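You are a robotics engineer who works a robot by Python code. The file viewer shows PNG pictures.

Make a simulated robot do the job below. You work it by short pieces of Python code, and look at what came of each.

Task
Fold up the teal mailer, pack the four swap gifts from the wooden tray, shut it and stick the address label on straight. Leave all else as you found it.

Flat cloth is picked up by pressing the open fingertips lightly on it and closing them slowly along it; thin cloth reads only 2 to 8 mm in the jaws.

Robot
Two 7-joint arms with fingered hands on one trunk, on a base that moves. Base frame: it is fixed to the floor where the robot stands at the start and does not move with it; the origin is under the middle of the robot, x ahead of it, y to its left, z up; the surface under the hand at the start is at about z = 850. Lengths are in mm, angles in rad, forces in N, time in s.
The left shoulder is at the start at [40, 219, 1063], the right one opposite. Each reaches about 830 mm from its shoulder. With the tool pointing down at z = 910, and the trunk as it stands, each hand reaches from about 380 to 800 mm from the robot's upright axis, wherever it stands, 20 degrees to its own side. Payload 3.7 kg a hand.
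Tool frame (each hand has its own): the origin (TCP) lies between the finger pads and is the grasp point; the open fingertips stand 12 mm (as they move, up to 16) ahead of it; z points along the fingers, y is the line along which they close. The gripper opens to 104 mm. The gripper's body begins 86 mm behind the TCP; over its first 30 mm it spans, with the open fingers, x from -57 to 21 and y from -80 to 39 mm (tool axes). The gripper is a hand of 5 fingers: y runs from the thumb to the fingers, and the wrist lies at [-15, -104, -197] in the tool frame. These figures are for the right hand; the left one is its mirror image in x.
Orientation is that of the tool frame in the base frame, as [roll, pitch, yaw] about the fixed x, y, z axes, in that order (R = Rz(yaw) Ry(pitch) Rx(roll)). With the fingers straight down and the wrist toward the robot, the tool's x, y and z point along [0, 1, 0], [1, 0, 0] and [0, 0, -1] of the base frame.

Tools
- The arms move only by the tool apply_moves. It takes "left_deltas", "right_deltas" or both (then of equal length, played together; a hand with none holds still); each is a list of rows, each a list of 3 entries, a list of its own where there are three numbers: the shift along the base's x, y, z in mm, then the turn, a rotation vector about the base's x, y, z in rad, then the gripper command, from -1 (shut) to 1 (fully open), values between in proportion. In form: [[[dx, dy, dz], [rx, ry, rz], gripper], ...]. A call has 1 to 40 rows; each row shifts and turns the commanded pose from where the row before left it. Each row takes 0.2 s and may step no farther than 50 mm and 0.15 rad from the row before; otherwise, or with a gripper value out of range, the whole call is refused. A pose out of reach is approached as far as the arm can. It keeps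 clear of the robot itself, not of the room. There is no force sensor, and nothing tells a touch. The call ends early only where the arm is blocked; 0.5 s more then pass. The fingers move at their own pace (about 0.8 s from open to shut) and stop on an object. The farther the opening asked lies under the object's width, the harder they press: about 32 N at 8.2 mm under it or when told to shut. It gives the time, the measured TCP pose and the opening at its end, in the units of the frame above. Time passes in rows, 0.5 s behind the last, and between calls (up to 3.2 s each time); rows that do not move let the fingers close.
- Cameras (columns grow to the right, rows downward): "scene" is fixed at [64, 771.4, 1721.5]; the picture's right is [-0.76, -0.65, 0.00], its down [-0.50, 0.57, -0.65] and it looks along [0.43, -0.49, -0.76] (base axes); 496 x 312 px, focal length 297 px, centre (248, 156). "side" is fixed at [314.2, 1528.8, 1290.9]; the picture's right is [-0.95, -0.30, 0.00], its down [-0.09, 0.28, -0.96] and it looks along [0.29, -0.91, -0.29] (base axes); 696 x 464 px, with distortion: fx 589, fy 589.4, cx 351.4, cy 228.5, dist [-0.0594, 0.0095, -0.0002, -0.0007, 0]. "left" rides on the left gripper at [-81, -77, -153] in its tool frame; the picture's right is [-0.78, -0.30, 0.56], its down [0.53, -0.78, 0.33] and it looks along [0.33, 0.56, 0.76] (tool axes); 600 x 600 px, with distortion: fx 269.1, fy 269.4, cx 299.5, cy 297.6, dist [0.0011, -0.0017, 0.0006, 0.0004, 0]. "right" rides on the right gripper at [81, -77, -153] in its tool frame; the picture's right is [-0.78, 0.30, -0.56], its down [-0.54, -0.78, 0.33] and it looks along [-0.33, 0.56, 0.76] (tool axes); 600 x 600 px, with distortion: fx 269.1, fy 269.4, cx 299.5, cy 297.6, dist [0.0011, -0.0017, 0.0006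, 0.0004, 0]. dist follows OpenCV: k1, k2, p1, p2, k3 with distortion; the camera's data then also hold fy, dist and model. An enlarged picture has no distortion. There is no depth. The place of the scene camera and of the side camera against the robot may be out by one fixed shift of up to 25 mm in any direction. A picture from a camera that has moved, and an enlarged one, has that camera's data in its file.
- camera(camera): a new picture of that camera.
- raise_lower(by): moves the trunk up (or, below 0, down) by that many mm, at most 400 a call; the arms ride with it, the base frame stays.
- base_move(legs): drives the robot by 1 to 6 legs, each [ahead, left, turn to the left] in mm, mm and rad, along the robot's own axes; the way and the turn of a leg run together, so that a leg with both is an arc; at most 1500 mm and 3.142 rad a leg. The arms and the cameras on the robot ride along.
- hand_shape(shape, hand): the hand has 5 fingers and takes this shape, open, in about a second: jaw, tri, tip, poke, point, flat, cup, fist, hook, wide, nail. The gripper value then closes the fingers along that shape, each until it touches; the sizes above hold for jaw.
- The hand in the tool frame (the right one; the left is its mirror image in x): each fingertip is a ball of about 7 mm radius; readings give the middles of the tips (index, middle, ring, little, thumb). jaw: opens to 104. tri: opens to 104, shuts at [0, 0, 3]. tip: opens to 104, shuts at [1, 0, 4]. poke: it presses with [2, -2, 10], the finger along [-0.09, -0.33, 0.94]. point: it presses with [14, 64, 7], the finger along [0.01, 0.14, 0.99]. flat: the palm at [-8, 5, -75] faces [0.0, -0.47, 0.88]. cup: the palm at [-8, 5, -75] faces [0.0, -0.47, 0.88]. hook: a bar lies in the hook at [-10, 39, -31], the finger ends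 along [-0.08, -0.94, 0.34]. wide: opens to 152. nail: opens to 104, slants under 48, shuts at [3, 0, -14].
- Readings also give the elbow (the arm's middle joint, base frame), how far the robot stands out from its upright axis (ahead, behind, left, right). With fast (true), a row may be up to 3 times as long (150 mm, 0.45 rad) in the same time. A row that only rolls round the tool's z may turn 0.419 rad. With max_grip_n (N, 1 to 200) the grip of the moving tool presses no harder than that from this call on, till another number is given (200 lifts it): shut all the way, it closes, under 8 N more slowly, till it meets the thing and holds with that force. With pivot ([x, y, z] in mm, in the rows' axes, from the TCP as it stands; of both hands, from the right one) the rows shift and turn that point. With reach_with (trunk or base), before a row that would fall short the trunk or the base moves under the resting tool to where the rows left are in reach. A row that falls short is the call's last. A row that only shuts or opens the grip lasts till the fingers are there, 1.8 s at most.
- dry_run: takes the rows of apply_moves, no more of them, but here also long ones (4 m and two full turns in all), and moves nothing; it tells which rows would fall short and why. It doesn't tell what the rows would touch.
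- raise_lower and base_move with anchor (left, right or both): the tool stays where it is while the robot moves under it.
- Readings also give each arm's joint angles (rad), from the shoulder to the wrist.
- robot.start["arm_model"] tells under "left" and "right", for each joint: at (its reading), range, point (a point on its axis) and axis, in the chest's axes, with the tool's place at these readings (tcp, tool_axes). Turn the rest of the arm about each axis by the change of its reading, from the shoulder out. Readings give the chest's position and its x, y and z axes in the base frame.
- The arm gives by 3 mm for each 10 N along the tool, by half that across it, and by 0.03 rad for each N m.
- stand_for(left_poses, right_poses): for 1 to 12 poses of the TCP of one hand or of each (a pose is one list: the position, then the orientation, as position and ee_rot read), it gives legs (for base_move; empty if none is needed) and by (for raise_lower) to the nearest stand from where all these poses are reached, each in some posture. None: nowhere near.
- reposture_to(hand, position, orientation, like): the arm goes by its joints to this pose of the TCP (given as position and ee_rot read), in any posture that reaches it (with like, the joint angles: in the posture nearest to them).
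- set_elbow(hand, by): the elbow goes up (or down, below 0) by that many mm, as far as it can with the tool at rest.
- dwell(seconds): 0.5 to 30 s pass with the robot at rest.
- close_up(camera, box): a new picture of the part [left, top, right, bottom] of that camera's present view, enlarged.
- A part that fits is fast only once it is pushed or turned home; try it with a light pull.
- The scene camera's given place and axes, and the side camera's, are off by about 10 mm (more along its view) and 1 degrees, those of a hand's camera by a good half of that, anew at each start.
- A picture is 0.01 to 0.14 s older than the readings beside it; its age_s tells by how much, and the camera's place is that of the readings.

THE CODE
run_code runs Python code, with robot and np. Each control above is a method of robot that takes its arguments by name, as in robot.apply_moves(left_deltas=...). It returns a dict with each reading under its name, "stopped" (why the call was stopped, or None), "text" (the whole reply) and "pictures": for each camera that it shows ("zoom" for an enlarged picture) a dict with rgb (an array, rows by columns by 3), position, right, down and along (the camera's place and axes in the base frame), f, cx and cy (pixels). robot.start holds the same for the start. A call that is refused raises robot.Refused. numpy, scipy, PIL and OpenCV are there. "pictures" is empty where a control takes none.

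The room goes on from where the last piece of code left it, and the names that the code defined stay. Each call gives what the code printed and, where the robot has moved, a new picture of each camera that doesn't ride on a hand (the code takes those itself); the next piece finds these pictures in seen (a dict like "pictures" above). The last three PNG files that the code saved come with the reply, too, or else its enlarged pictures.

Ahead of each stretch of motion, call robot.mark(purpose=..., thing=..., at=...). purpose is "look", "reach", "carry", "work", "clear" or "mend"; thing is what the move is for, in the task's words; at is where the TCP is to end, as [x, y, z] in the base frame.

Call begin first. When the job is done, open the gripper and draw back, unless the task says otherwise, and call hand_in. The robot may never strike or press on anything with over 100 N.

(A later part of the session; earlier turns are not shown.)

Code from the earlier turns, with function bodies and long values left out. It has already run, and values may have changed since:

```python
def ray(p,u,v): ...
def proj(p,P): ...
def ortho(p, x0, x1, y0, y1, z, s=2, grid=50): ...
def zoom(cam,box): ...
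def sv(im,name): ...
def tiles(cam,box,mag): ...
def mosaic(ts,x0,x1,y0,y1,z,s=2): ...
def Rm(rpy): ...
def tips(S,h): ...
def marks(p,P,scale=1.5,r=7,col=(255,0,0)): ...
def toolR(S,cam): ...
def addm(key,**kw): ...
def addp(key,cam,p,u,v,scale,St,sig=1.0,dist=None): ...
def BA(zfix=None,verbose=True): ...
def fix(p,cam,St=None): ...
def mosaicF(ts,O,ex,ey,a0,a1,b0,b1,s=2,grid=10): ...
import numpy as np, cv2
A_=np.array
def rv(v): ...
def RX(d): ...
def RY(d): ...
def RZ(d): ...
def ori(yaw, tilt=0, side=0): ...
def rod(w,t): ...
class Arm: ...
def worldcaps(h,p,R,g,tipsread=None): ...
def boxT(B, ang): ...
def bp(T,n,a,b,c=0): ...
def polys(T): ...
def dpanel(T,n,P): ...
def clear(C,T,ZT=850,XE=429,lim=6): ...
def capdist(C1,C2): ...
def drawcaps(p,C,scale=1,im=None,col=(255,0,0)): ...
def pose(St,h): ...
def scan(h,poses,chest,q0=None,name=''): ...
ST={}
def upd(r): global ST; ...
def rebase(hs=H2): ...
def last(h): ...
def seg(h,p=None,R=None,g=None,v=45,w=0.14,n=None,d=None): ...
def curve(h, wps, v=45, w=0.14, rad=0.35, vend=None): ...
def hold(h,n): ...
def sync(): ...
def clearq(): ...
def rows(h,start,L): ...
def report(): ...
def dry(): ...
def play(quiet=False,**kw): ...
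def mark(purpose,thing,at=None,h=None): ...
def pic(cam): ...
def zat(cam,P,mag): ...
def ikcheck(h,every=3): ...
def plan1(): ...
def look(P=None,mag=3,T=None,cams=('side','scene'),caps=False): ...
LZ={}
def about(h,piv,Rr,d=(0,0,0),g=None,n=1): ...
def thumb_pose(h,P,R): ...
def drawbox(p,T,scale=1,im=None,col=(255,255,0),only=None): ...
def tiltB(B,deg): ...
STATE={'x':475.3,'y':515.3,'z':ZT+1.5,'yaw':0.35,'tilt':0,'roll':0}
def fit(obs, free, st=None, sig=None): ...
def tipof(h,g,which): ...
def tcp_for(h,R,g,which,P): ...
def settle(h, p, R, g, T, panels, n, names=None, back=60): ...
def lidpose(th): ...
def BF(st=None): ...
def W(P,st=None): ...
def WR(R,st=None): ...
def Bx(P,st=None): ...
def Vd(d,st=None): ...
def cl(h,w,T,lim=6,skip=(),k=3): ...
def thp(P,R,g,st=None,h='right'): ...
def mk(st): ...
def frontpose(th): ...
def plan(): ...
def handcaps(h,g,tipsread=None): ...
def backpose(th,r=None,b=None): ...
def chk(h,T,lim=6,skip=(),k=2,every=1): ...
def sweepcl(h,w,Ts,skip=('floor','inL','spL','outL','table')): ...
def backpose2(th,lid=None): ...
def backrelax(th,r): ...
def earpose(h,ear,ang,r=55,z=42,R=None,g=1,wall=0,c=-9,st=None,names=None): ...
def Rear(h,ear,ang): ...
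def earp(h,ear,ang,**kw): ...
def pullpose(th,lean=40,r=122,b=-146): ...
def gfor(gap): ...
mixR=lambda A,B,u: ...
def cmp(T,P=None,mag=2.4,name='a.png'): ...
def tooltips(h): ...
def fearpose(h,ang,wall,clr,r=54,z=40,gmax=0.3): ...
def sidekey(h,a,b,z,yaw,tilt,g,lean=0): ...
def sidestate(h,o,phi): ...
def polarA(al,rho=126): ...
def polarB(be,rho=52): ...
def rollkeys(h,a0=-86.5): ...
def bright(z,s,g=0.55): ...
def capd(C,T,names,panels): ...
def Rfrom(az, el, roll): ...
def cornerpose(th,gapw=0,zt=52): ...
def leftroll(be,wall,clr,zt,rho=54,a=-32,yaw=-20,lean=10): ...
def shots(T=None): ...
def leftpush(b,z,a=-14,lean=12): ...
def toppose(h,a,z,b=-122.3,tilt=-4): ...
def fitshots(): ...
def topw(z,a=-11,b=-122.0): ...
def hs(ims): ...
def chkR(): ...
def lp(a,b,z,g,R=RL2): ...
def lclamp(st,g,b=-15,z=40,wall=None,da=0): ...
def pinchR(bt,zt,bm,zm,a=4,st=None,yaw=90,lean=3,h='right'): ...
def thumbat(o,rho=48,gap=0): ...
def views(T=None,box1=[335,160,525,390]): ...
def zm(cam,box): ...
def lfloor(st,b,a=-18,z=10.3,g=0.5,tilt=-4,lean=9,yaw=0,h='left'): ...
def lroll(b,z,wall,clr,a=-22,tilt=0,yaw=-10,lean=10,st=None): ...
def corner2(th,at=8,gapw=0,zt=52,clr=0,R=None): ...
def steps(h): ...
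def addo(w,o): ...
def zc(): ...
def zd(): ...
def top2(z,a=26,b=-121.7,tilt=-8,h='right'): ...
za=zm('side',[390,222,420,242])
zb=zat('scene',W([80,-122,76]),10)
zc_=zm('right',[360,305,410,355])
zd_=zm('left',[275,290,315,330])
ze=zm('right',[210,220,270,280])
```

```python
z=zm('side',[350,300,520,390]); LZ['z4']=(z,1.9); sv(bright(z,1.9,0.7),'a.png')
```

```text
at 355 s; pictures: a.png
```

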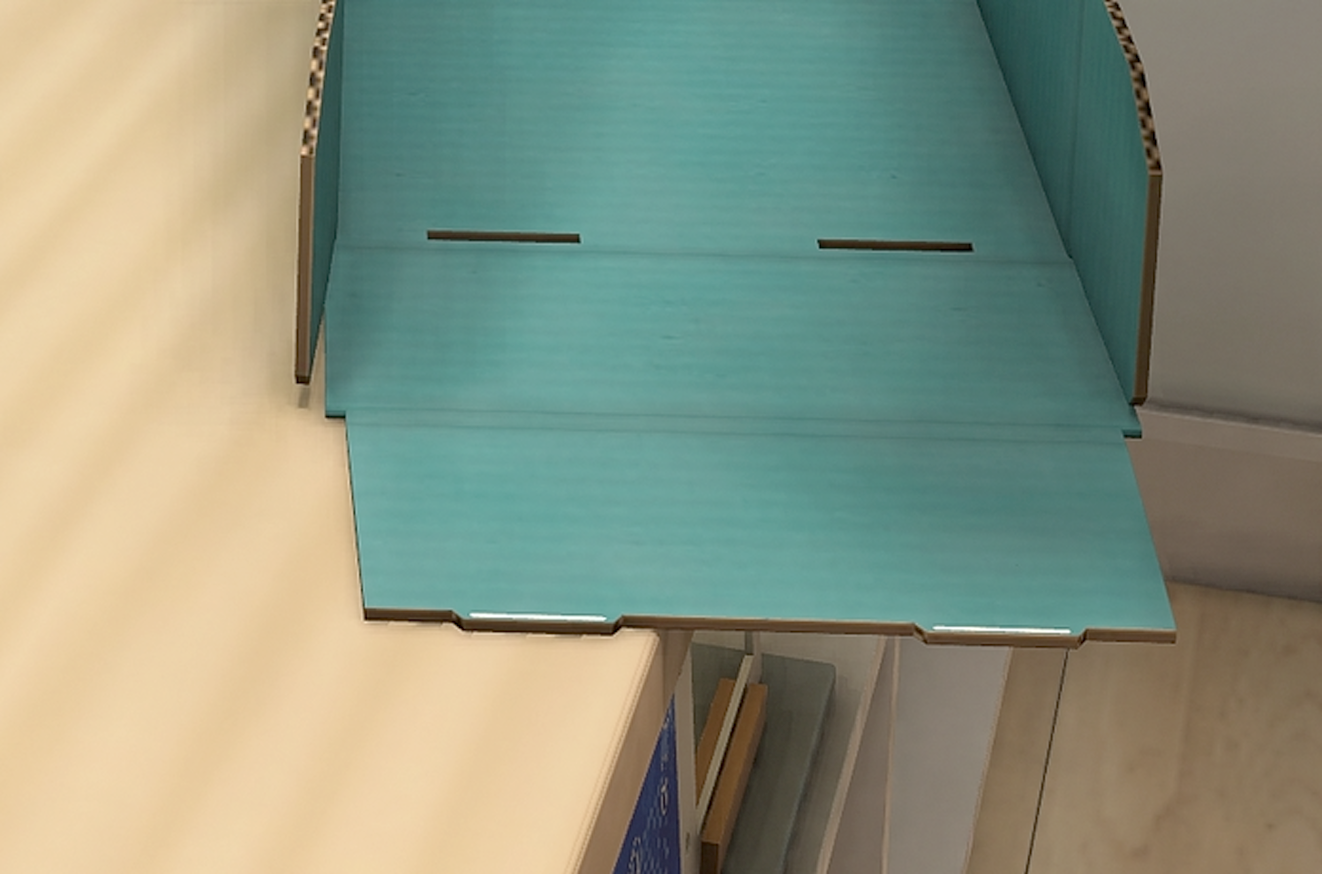

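```python
obs=[('z4',364,607,'inL',76,280.6),('z4',1175,630,'inL',-76,280.6),('z4',428,235,'floor',60,119.2),('z4',580,238,'floor',26.5,119.2),('z4',818,243,'floor',-26.5,119.2),('z4',972,247,'floor',-60,119.2),
 ('z4',302,380,'beL',89,200,0),('z4',308,155,'beL',138.5,200,0),('z4',1140,402,'feL',-89,200,0),('z4',1155,174,'feL',-138.5,200,0),
 ('z5',259,640,'floor',60,-119.2),('z5',473,644,'floor',26.5,-119.2),('z5',807,655,'floor',-26.5,-119.2),('z5',1021,659,'floor',-60,-119.2),
 ('z5',452,641,'inR',29,-283.7,-1.5),('z5',279,637,'inR',57,-283.7,-1.5),('z5',161,618,'inR',76,-280.6,-1.5),('z5',150,176,'inR',79,-207.6,-1.5),('z5',1126,642,'inR',-76,-280.6,-1.5),
 ('z8',672,362,'outR',-83,-200.8,0),('z8',548,368,'spR',-79,-207.6,0),('z8',630,384,'front',-156.4,-122.6,0),('r',1218-900,423,'outR',-83,-125.7,-1.5),('r',1419-900,495,'outR',83,-125.7,-1.5)]
s=fit(obs,['x','y','yaw','outR','spR','inR','front','back','beL','feL'],dict(STATE,yaw=11),sig={'x':50,'y':50,'yaw':30})
STATE.update(s); T=mk(STATE)
print(Bx(tips(ST,'left')).round(1)); print(Bx(tips(ST,'right')).round(1))
for n,a,b in [('outR',0,-200.8),('spR',0,-207.6),('inR',0,-280.6),('inR',0,-283.7)]: print(n,Bx(bp(T,n,a,b)).round(1))
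za=zm('side',[400,260,424,276]); zb=zm('side',[384,226,408,242])
sv(hs([bright(za,1.3,0.5),bright(zb,1.3,0.5)]),'a.png')
```

```text
{'x': 481.0, 'y': 499.1, 'yaw': 14.1, 'outR': 94.1, 'spR': 46.6, 'inR': 130.2, 'front': 89.4, 'back': 91.1, 'beL': -4.8, 'feL': -0.5} res [1.7 1.6 1.5 1.7 1.6 1.5 0.8 1.6 0.7 1.7 0.3 0.4 1.2 1.2 0.8 0.4 0.2 1.2 1.1 0.3 0.8 4.9 5.9 5. ]
[[ -21.3 -108.7   18. ]
 [ -13.7  -95.5   14.2]
 [  -7.1  -80.1   15.6]
 [  -0.8  -65.2   24.8]
 [ -95.6  -74.1   13.3]]
[[  -5.6 -126.7   84.8]
 [  12.1 -126.9   84. ]
 [  26.9 -135.5   86.8]
 [  41.4 -140.1  103.8]
 [ -29.8 -243.5   94.5]]
outR [  -0.  -120.3   76.4]
spR [  -0.  -115.1   80.7]
inR [  -0.  -116.3    7.7]
inR [  -0.  -116.3    4.6]
at 357 s; pictures: a.png
```

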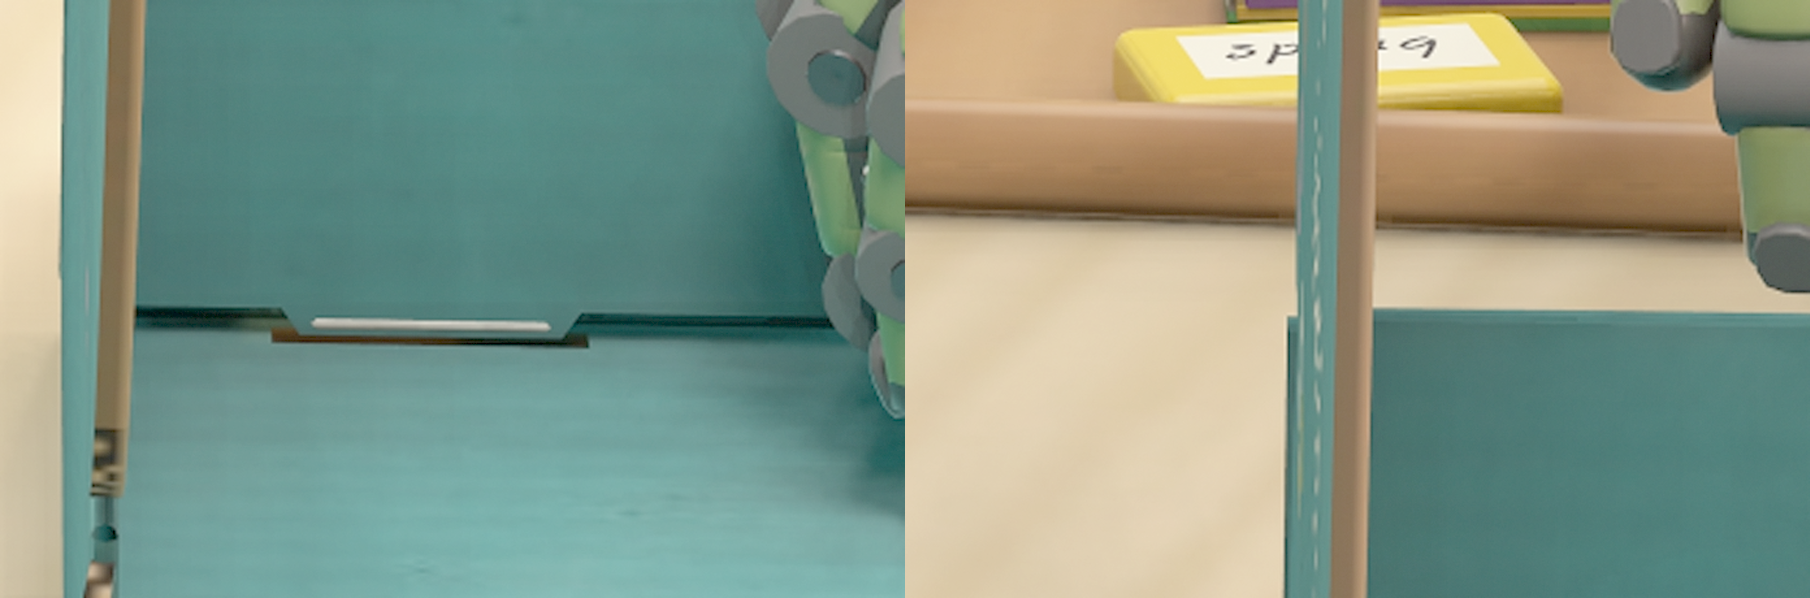

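```python
clearq()
seg('left',d=A_([0,3.5,-11]),n=3); hold('left',5)
seg('right',d=A_([0,-2,2]),n=2); hold('right',1); seg('right',d=A_([0,-2,30]),n=4); hold('right',1)
mark('mend','right side wall: hold the inner wall, unload the top',h='right'); play()
z=zm('side',[350,300,520,390]); LZ['z4']=(z,1.3); sv(bright(z,1.3,0.7),'c.png'); zd()
```

```text
l at [450.  394.9 864. ] off [-0.2 -1.3 13. ] [-0.1 -1.5  0.3] w 63.4 q [ 1.54  0.15 -1.58  1.84  0.83 -1.39  1.64] elb [359.2, 753.5, 1051.7]
r at [509.9 308.8 955.6] off [-1.1 -2.9  1.9] [ 0.2  0.2 -0. ] w 97.7 q [ 1.66  0.73 -1.36  1.32 -1.13  1.58  2.25] elb [293.3, 88.0, 1086.1]
t 359.4 stopped None chest [0.5, 502.9, 1060.4]
[[ -24.4 -112.9   13.2]
 [ -16.5  -99.8   12.1]
 [ -14.   -82.2   11.5]
 [  -6.6  -67.1   21.3]
 [ -93.5  -78.8    8.9]]
[[ -10.2 -133.6   95.5]
 [   5.4 -137.7   93.7]
 [  22.4 -141.9   96.4]
 [  37.7 -145.4  113. ]
 [ -32.7 -249.7  113. ]]
at 359 s; pictures: scene, side, c.png, a.png, b.png
```

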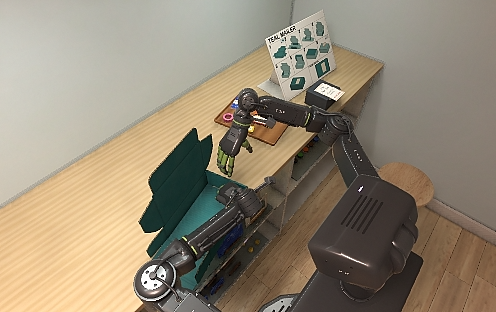

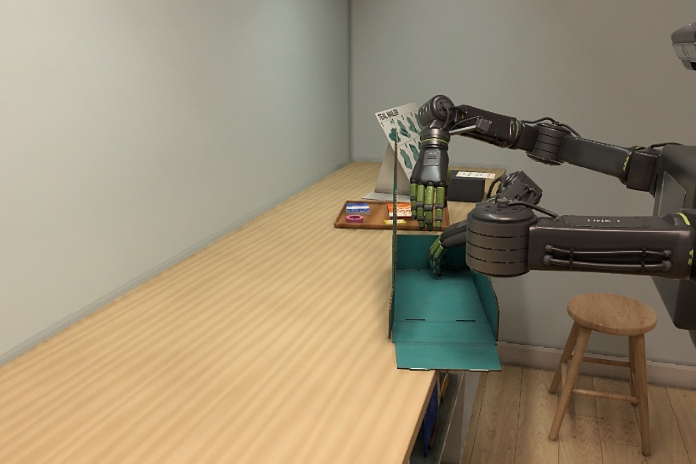

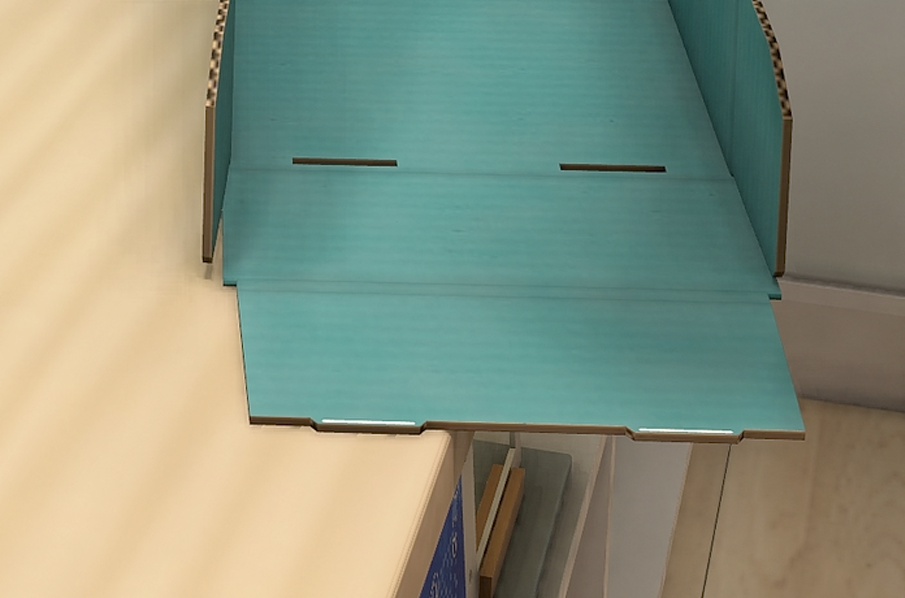

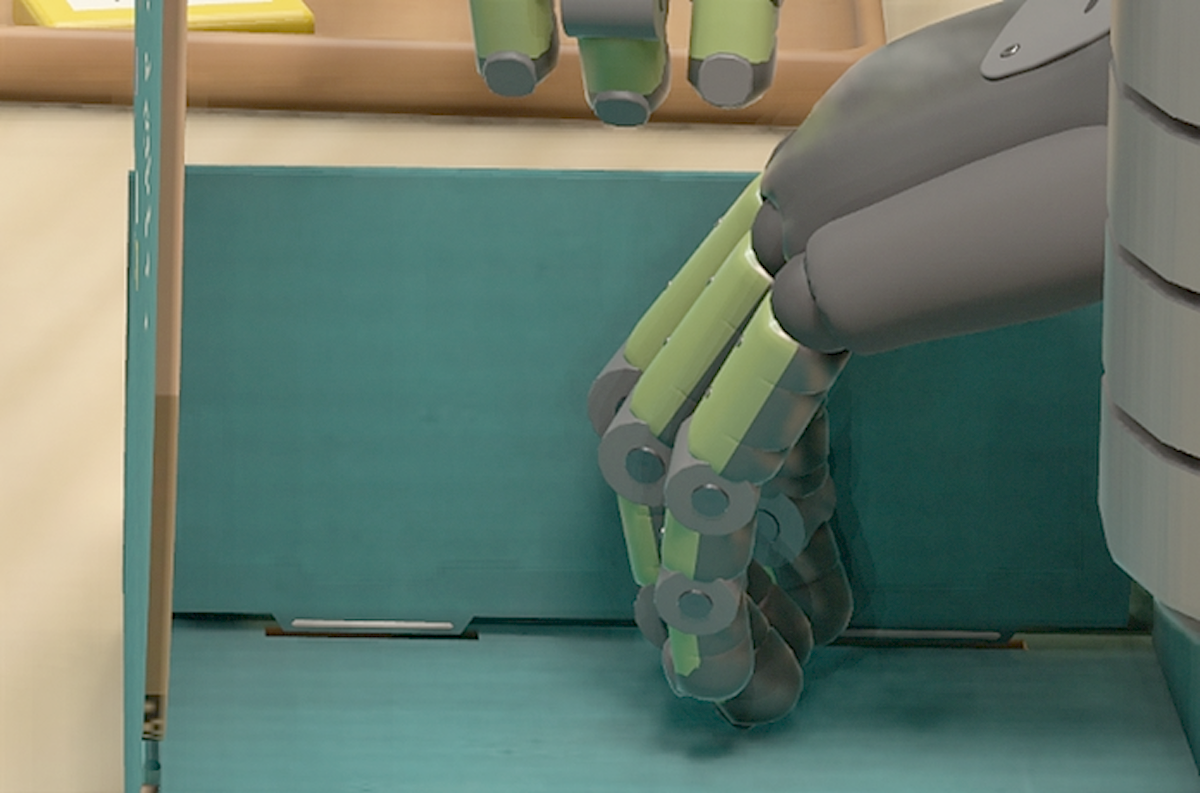

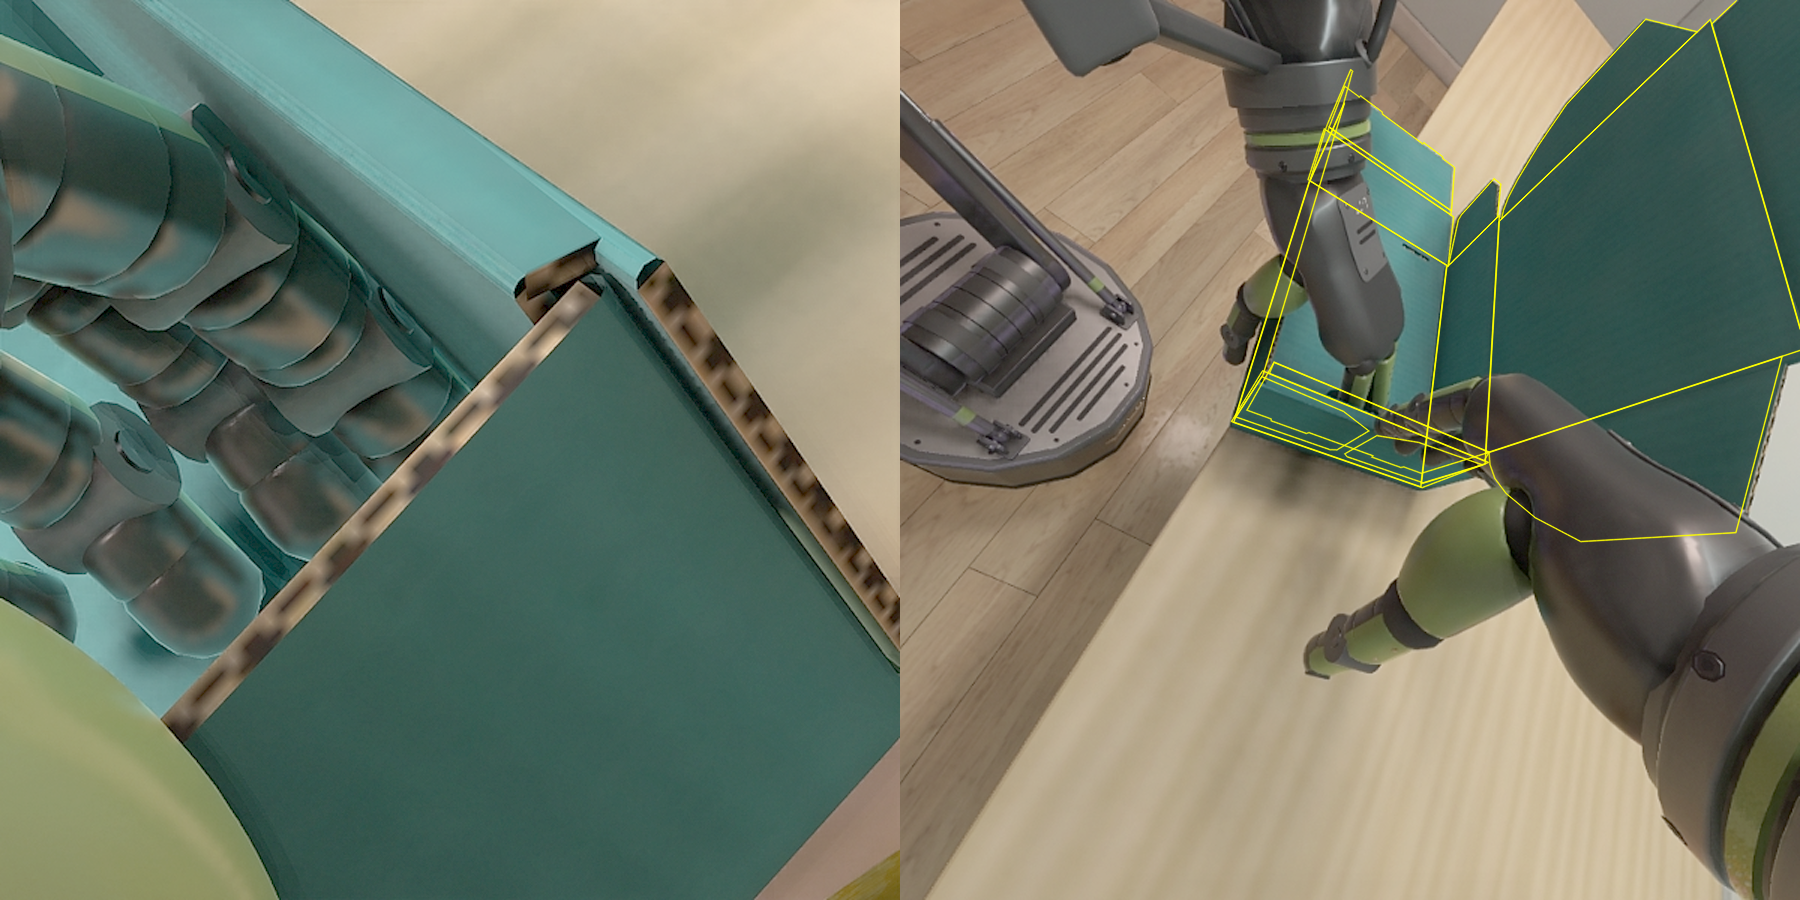

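```python
za=zm('side',[402,260,424,274]); zb=zm('left',[290,268,325,303]); zc_=zm('right',[215,225,265,275])
sv(bright(za,1.8,0.5),'a.png'); sv(hs([bright(zb,1.4,0.5),bright(zc_,1.4,0.5)]),'b.png')
LZ['z9']=(zb,1.4); LZ['z10']=(zc_,1.4); LZ['z11']=(za,1.8)
```

```text
at 359 s; pictures: a.png, b.png
```

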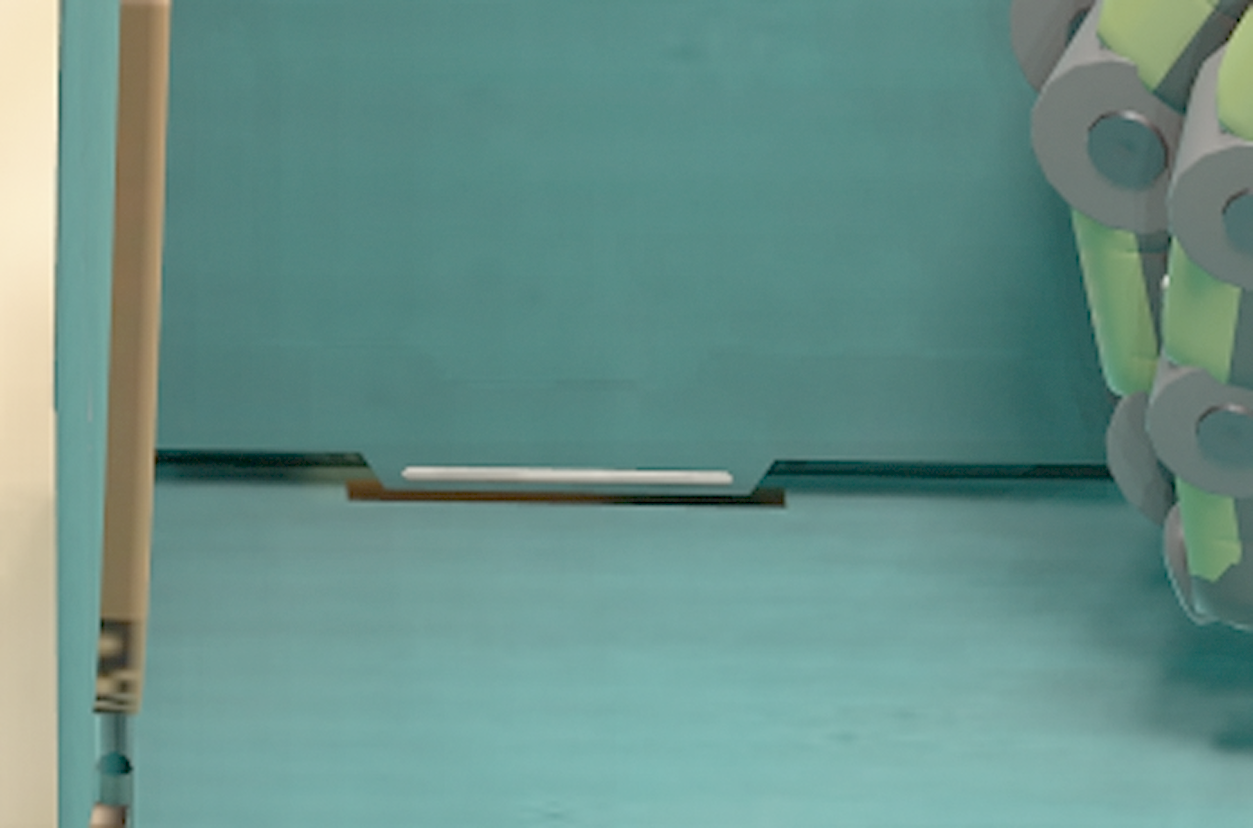

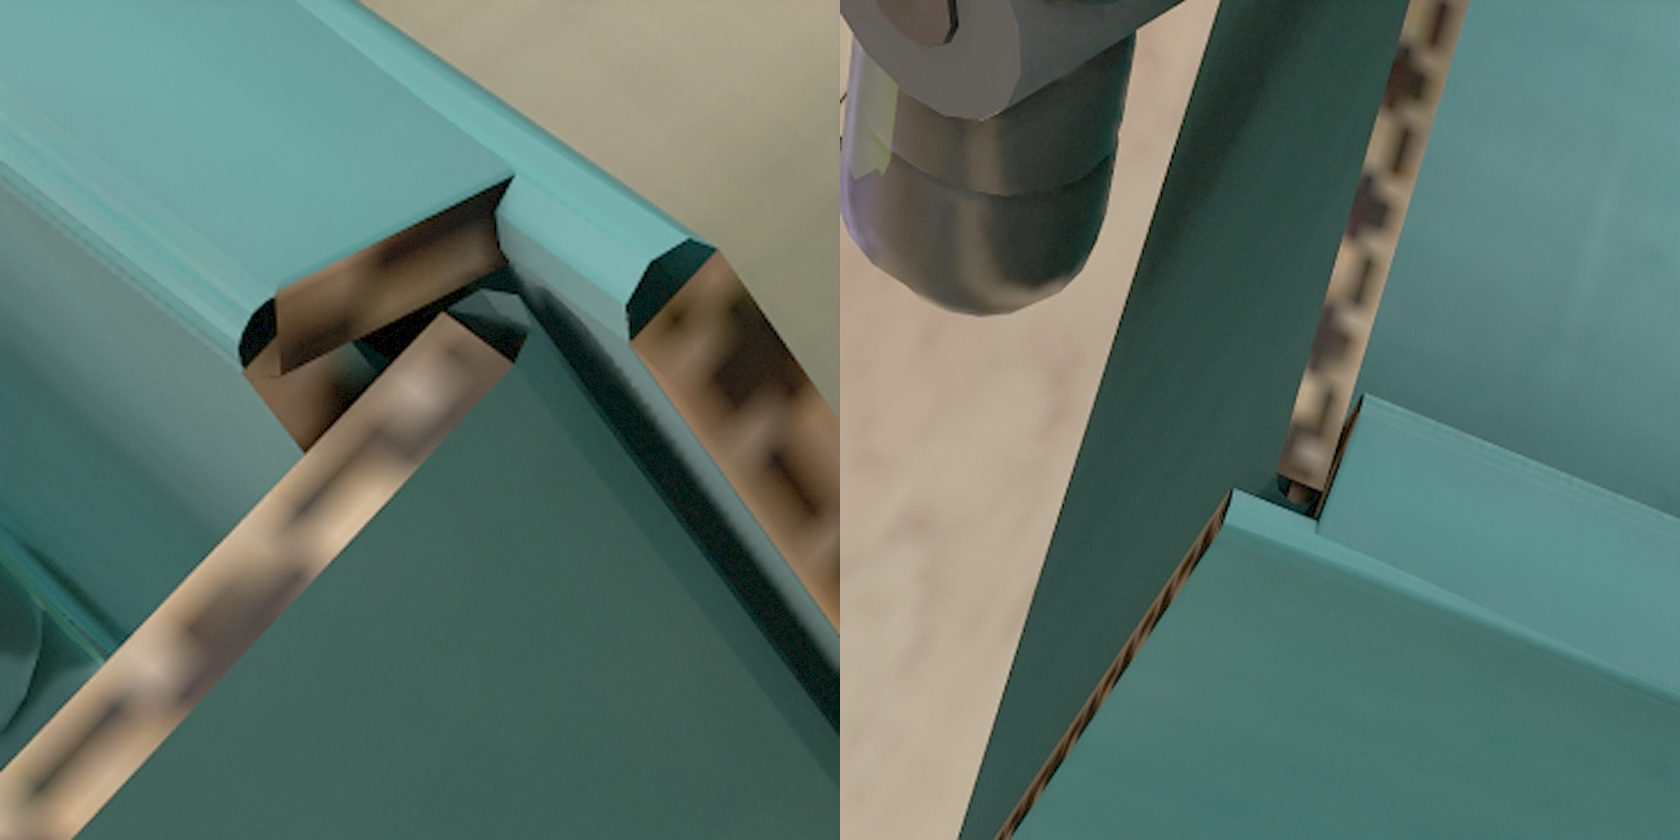

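```python
obs=[('z4',249,416,'inL',76,280.6),('z4',804,432,'inL',-76,280.6),('z4',293,161,'floor',60,119.2),('z4',397,163,'floor',26.5,119.2),('z4',560,166.5,'floor',-26.5,119.2),('z4',665,169,'floor',-60,119.2),
 ('z5',265,631,'floor',60,-119.2),('z5',479,635,'floor',26.5,-119.2),('z5',1026,645,'floor',-60,-119.2),
 ('z9',672,292,'outR',-83,-200.8,0),('z9',278,333,'spR',-79,-207.6,0),('z9',505,220,'spR',-79,-200.8,0),('z9',482,338,'front',-156.4,-122.6,0),
 ('z10',1226-840,510,'outR',-83,-200.8,-1.5),('z10',1302-840,482,'front',-156.4,-122.6,0),('z10',1364-840,397,'spR',-79,-207.6,-1.5),('r',1231-900,423,'outR',-83,-125.7,-1.5),('r',1423-900,489,'outR',83,-125.7,-1.5)]
s=fit(obs,['x','y','yaw','spR','front'],dict(STATE,outR=90,spR=62,inR=118),sig={'x':50,'y':50,'yaw':30})
STATE.update(s); STATE['inR']=179.5-STATE['spR']; T=mk(STATE)
print(Bx(tips(ST,'left')).round(1)); print(Bx(tips(ST,'right')).round(1))
# ridge position straight from the two hand cameras
def tri(*ob):
    A=np.zeros((3,3)); b=np.zeros(3); R_=[]
    for k,u,v in ob:
        p,s=LZ[k]; O,d=ray(p,(u+.5)/s-.5,(v+.5)/s-.5); d=d/np.linalg.norm(d); M=np.eye(3)-np.outer(d,d); A+=M; b+=M@O; R_.append((O,d))
    P=np.linalg.solve(A,b); return P,[round(float(np.linalg.norm(np.cross(P-O,d))),1) for O,d in R_]
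P,e=tri(('z9',277,293),('z10',1364-840,397)); print('ridge end',P.round(1),Bx(P).round(1),e)
```

```text
{'x': 481.0, 'y': 496.4, 'yaw': 14.1, 'spR': 61.0, 'front': 91.1} res [0.2 0.5 0.2 0.5 0.4 0.3 0.3 0.6 0.5 0.6 0.6 0.4 0.7 0.7 0.8 0.3 2.6 2.8]
[[ -23.7 -110.3   13.2]
 [ -15.8  -97.3   12.1]
 [ -13.2  -79.6   11.5]
 [  -5.9  -64.6   21.3]
 [ -92.8  -76.3    8.9]]
[[  -9.5 -131.    95.5]
 [   6.1 -135.1   93.7]
 [  23.2 -139.4   96.4]
 [  38.5 -142.8  113. ]
 [ -31.8 -247.2  113. ]]
ridge end [433.8 360.5 930. ] [ -78.9 -120.4   80.5] [0.4, 0.4]
at 359 s; pictures: none, as the robot has not moved
```

```python
clearq()
pL,RL,gL=last('left'); piv=tips(ST,'left')[1]
about('left',piv,RZ(10),d=-6.5*(RZ(10)@RL)[:,1]*A_([1,1,0])+A_([0,0,4]),g=0.5,n=3); hold('left',2)
O3=A_([1.0,2.4,-1.9])
seg('right',*addo(top2(96,a=13,b=-120.6,tilt=-5),O3),n=3); seg('right',*addo(top2(90,a=13,b=-120.6,tilt=-5),O3),n=1); hold('right',1)
wl=last('left'); print(cl('left',(wl[0]+A_([0,-1,9]),wl[1],wl[2]),T,k=6)); print(cl('right',last('right'),T,k=5,lim=14),capdist(worldcaps('right',*top2(85,a=13,tilt=-5)),worldcaps('left',wl[0]+A_([0,-1,9]),wl[1],wl[2])),steps('right'),steps('left'))
r=dry(); assert 'every row' in r['text']
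mark('reach','top of the right side wall',h='right'); play()
zd()
```

```text
[(-2.9, 'index', 'inR'), (-1.3, 'indexD', 'inR'), (-0.2, 'middle', 'floor'), (0.5, 'index', 'feR'), (0.8, 'ring', 'floor'), (1.9, 'indexD', 'feR')]
[(-0.3, 'middle', 'spR'), (0.7, 'middle', 'inR'), (1.5, 'index', 'spR'), (2.6, 'index', 'inR'), (2.9, 'ring', 'spR')] (np.float64(17.0), 'index', 'indexP') (np.float64(7.283086398669786), np.float64(0.080897818801536)) (np.float64(3.3076131832968194), np.float64(0.05817764173314436))
5 rows: every row is in reach
left fingertips at the last pose, as now bent (base frame): [[481.0, 383.0, 854.0], [483.0, 398.0, 852.0], [477.0, 415.0, 852.0], [479.0, 432.0, 862.0], [404.0, 387.0, 852.0]]
right fingertips at the last pose, as now bent (base frame): [[507.0, 379.0, 940.0], [524.0, 383.0, 938.0], [540.0, 388.0, 941.0], [556.0, 390.0, 959.0], [542.0, 266.0, 952.0]]
l at [445.8 387.6 863.5] off [ 1.1 -1.8  8.5] [ 0.3 -1.2 -0. ] w 78.4 q [ 1.57  0.07 -1.6   1.81  0.84 -1.53  1.82] elb [358.2, 725.5, 1058.1]
r at [528.1 323.  948.6] off [ 0.4 -2.8  1.3] [-0.1  0.2 -0. ] w 97.7 q [ 1.65  0.61 -1.38  1.11 -1.07  1.68  1.96] elb [318.8, 123.3, 1082.2]
t 360.9 stopped None chest [2.5, 502.1, 1057.7]
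[[ -15.9 -113.6   13.7]
 [ -14.7  -98.7   11.8]
 [  -9.1  -82.1   12.3]
 [  -4.8  -64.4   23.4]
 [-106.3  -86.4    8.2]]
[[  -2.2 -120.9   91.3]
 [  14.  -121.2   89.5]
 [  31.5 -121.4   92.2]
 [  47.2 -122.   108.8]
 [   3.3 -239.8  103.1]]
at 361 s; pictures: scene, side, a.png, b.png
```

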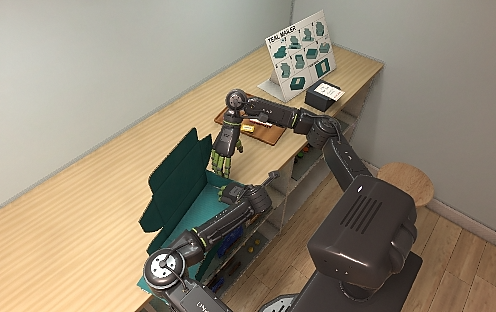

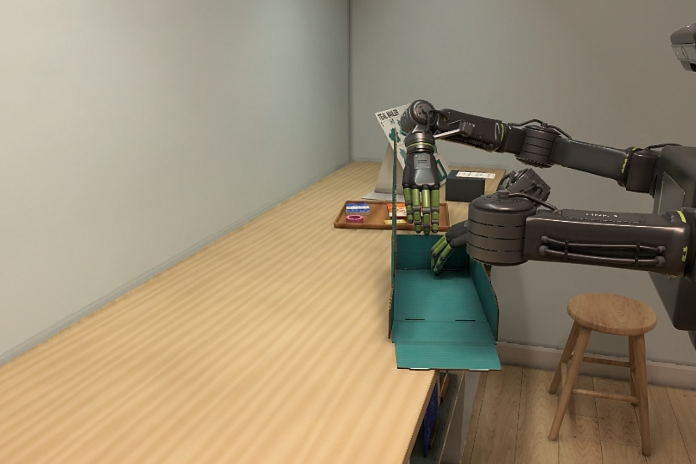

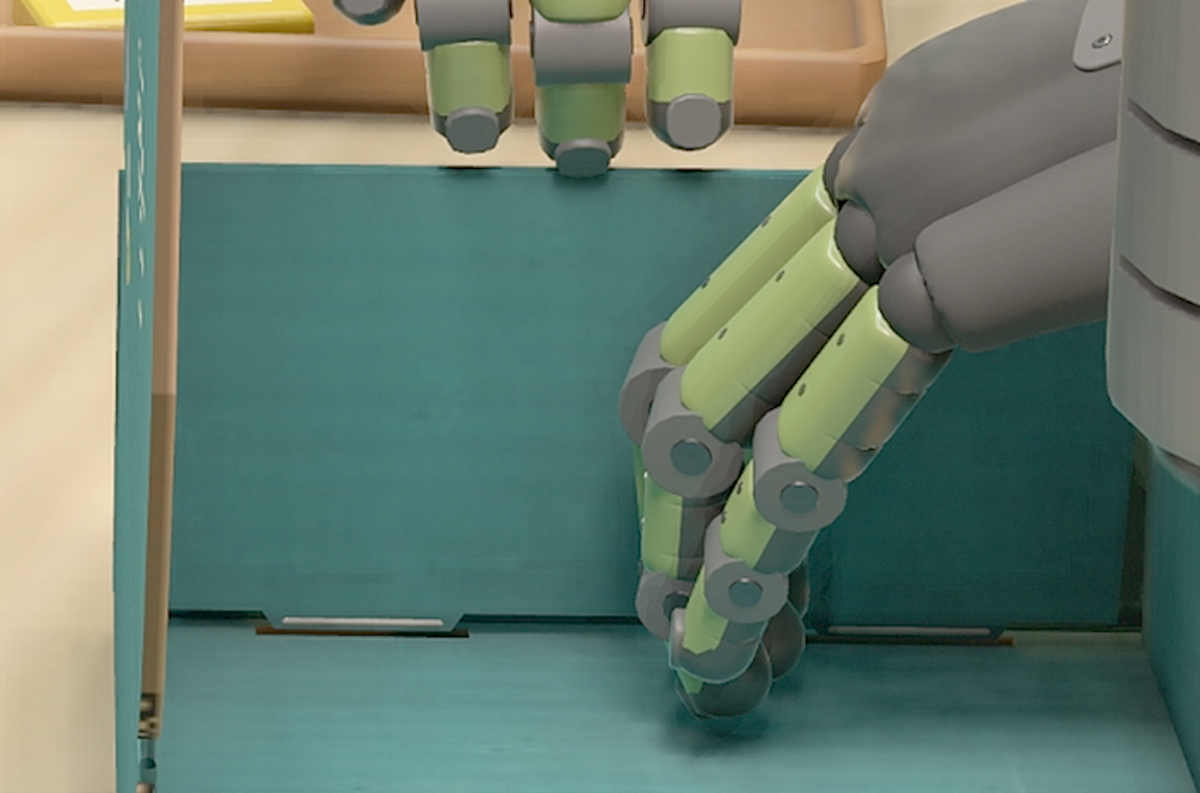

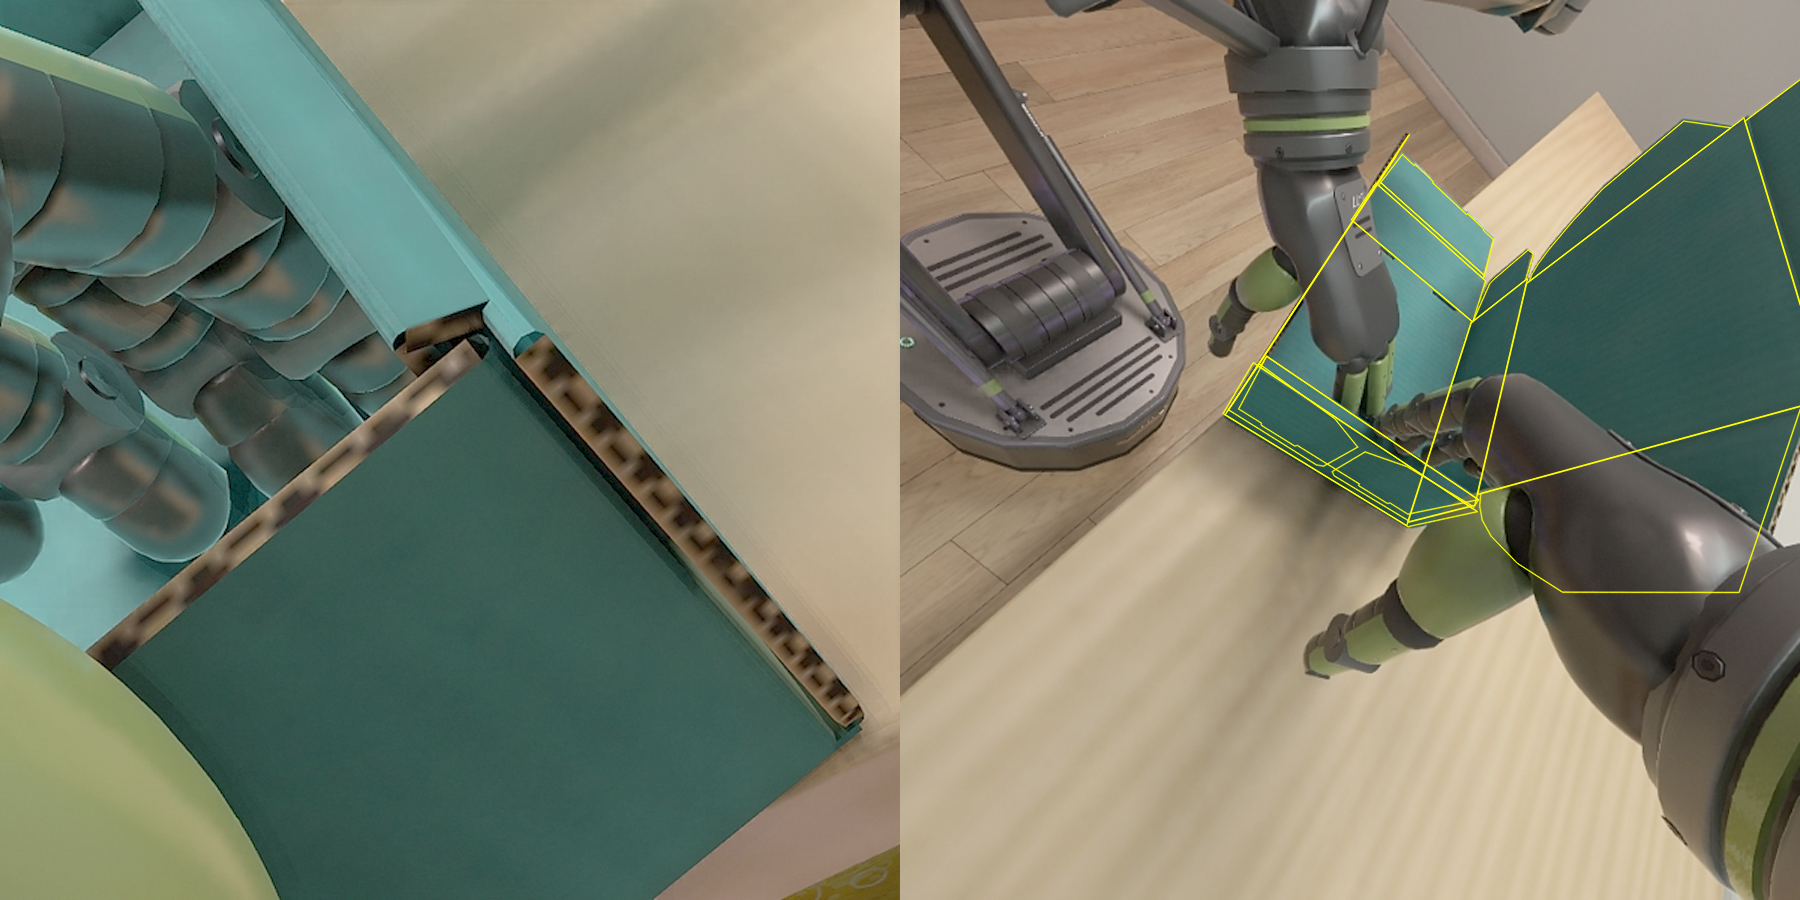

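```python
clearq()
seg('right',d=Vd([0,-0.8,-2]),n=1); seg('right',d=Vd([0,0.8,-30.5]),n=6); hold('right',1)
mark('work','top of the right side wall: press the tabs into their slots',h='right'); play()
zd()
```

```text
l at [446.1 388.  863.9] off [ 1.4 -1.4  8.9] [ 0.1 -1.6 -0.2] w 79.9 q [ 1.57  0.07 -1.6   1.81  0.83 -1.52  1.82] elb [357.2, 727.2, 1055.6]
r at [528.2 327.3 920.2] off [0.5 1.5 5.4] [1.1 0.3 0.3] w 97.7 q [ 1.59  0.62 -1.38  1.14 -1.07  1.62  1.94] elb [314.9, 118.2, 1068.3]
t 363.0 stopped None chest [0.6, 503.7, 1057.3]
[[ -17.7 -114.4   15.2]
 [  -8.9  -98.3   11.3]
 [  -8.6  -81.9   13. ]
 [  -4.4  -64.2   24. ]
 [-105.8  -86.     8.3]]
[[  -1.6 -113.8   66.2]
 [  14.9 -116.8   62.3]
 [  31.1 -116.5   64.7]
 [  48.  -117.9   81.7]
 [   4.7 -235.8   73.5]]
at 364 s; pictures: scene, side, a.png, b.png
```

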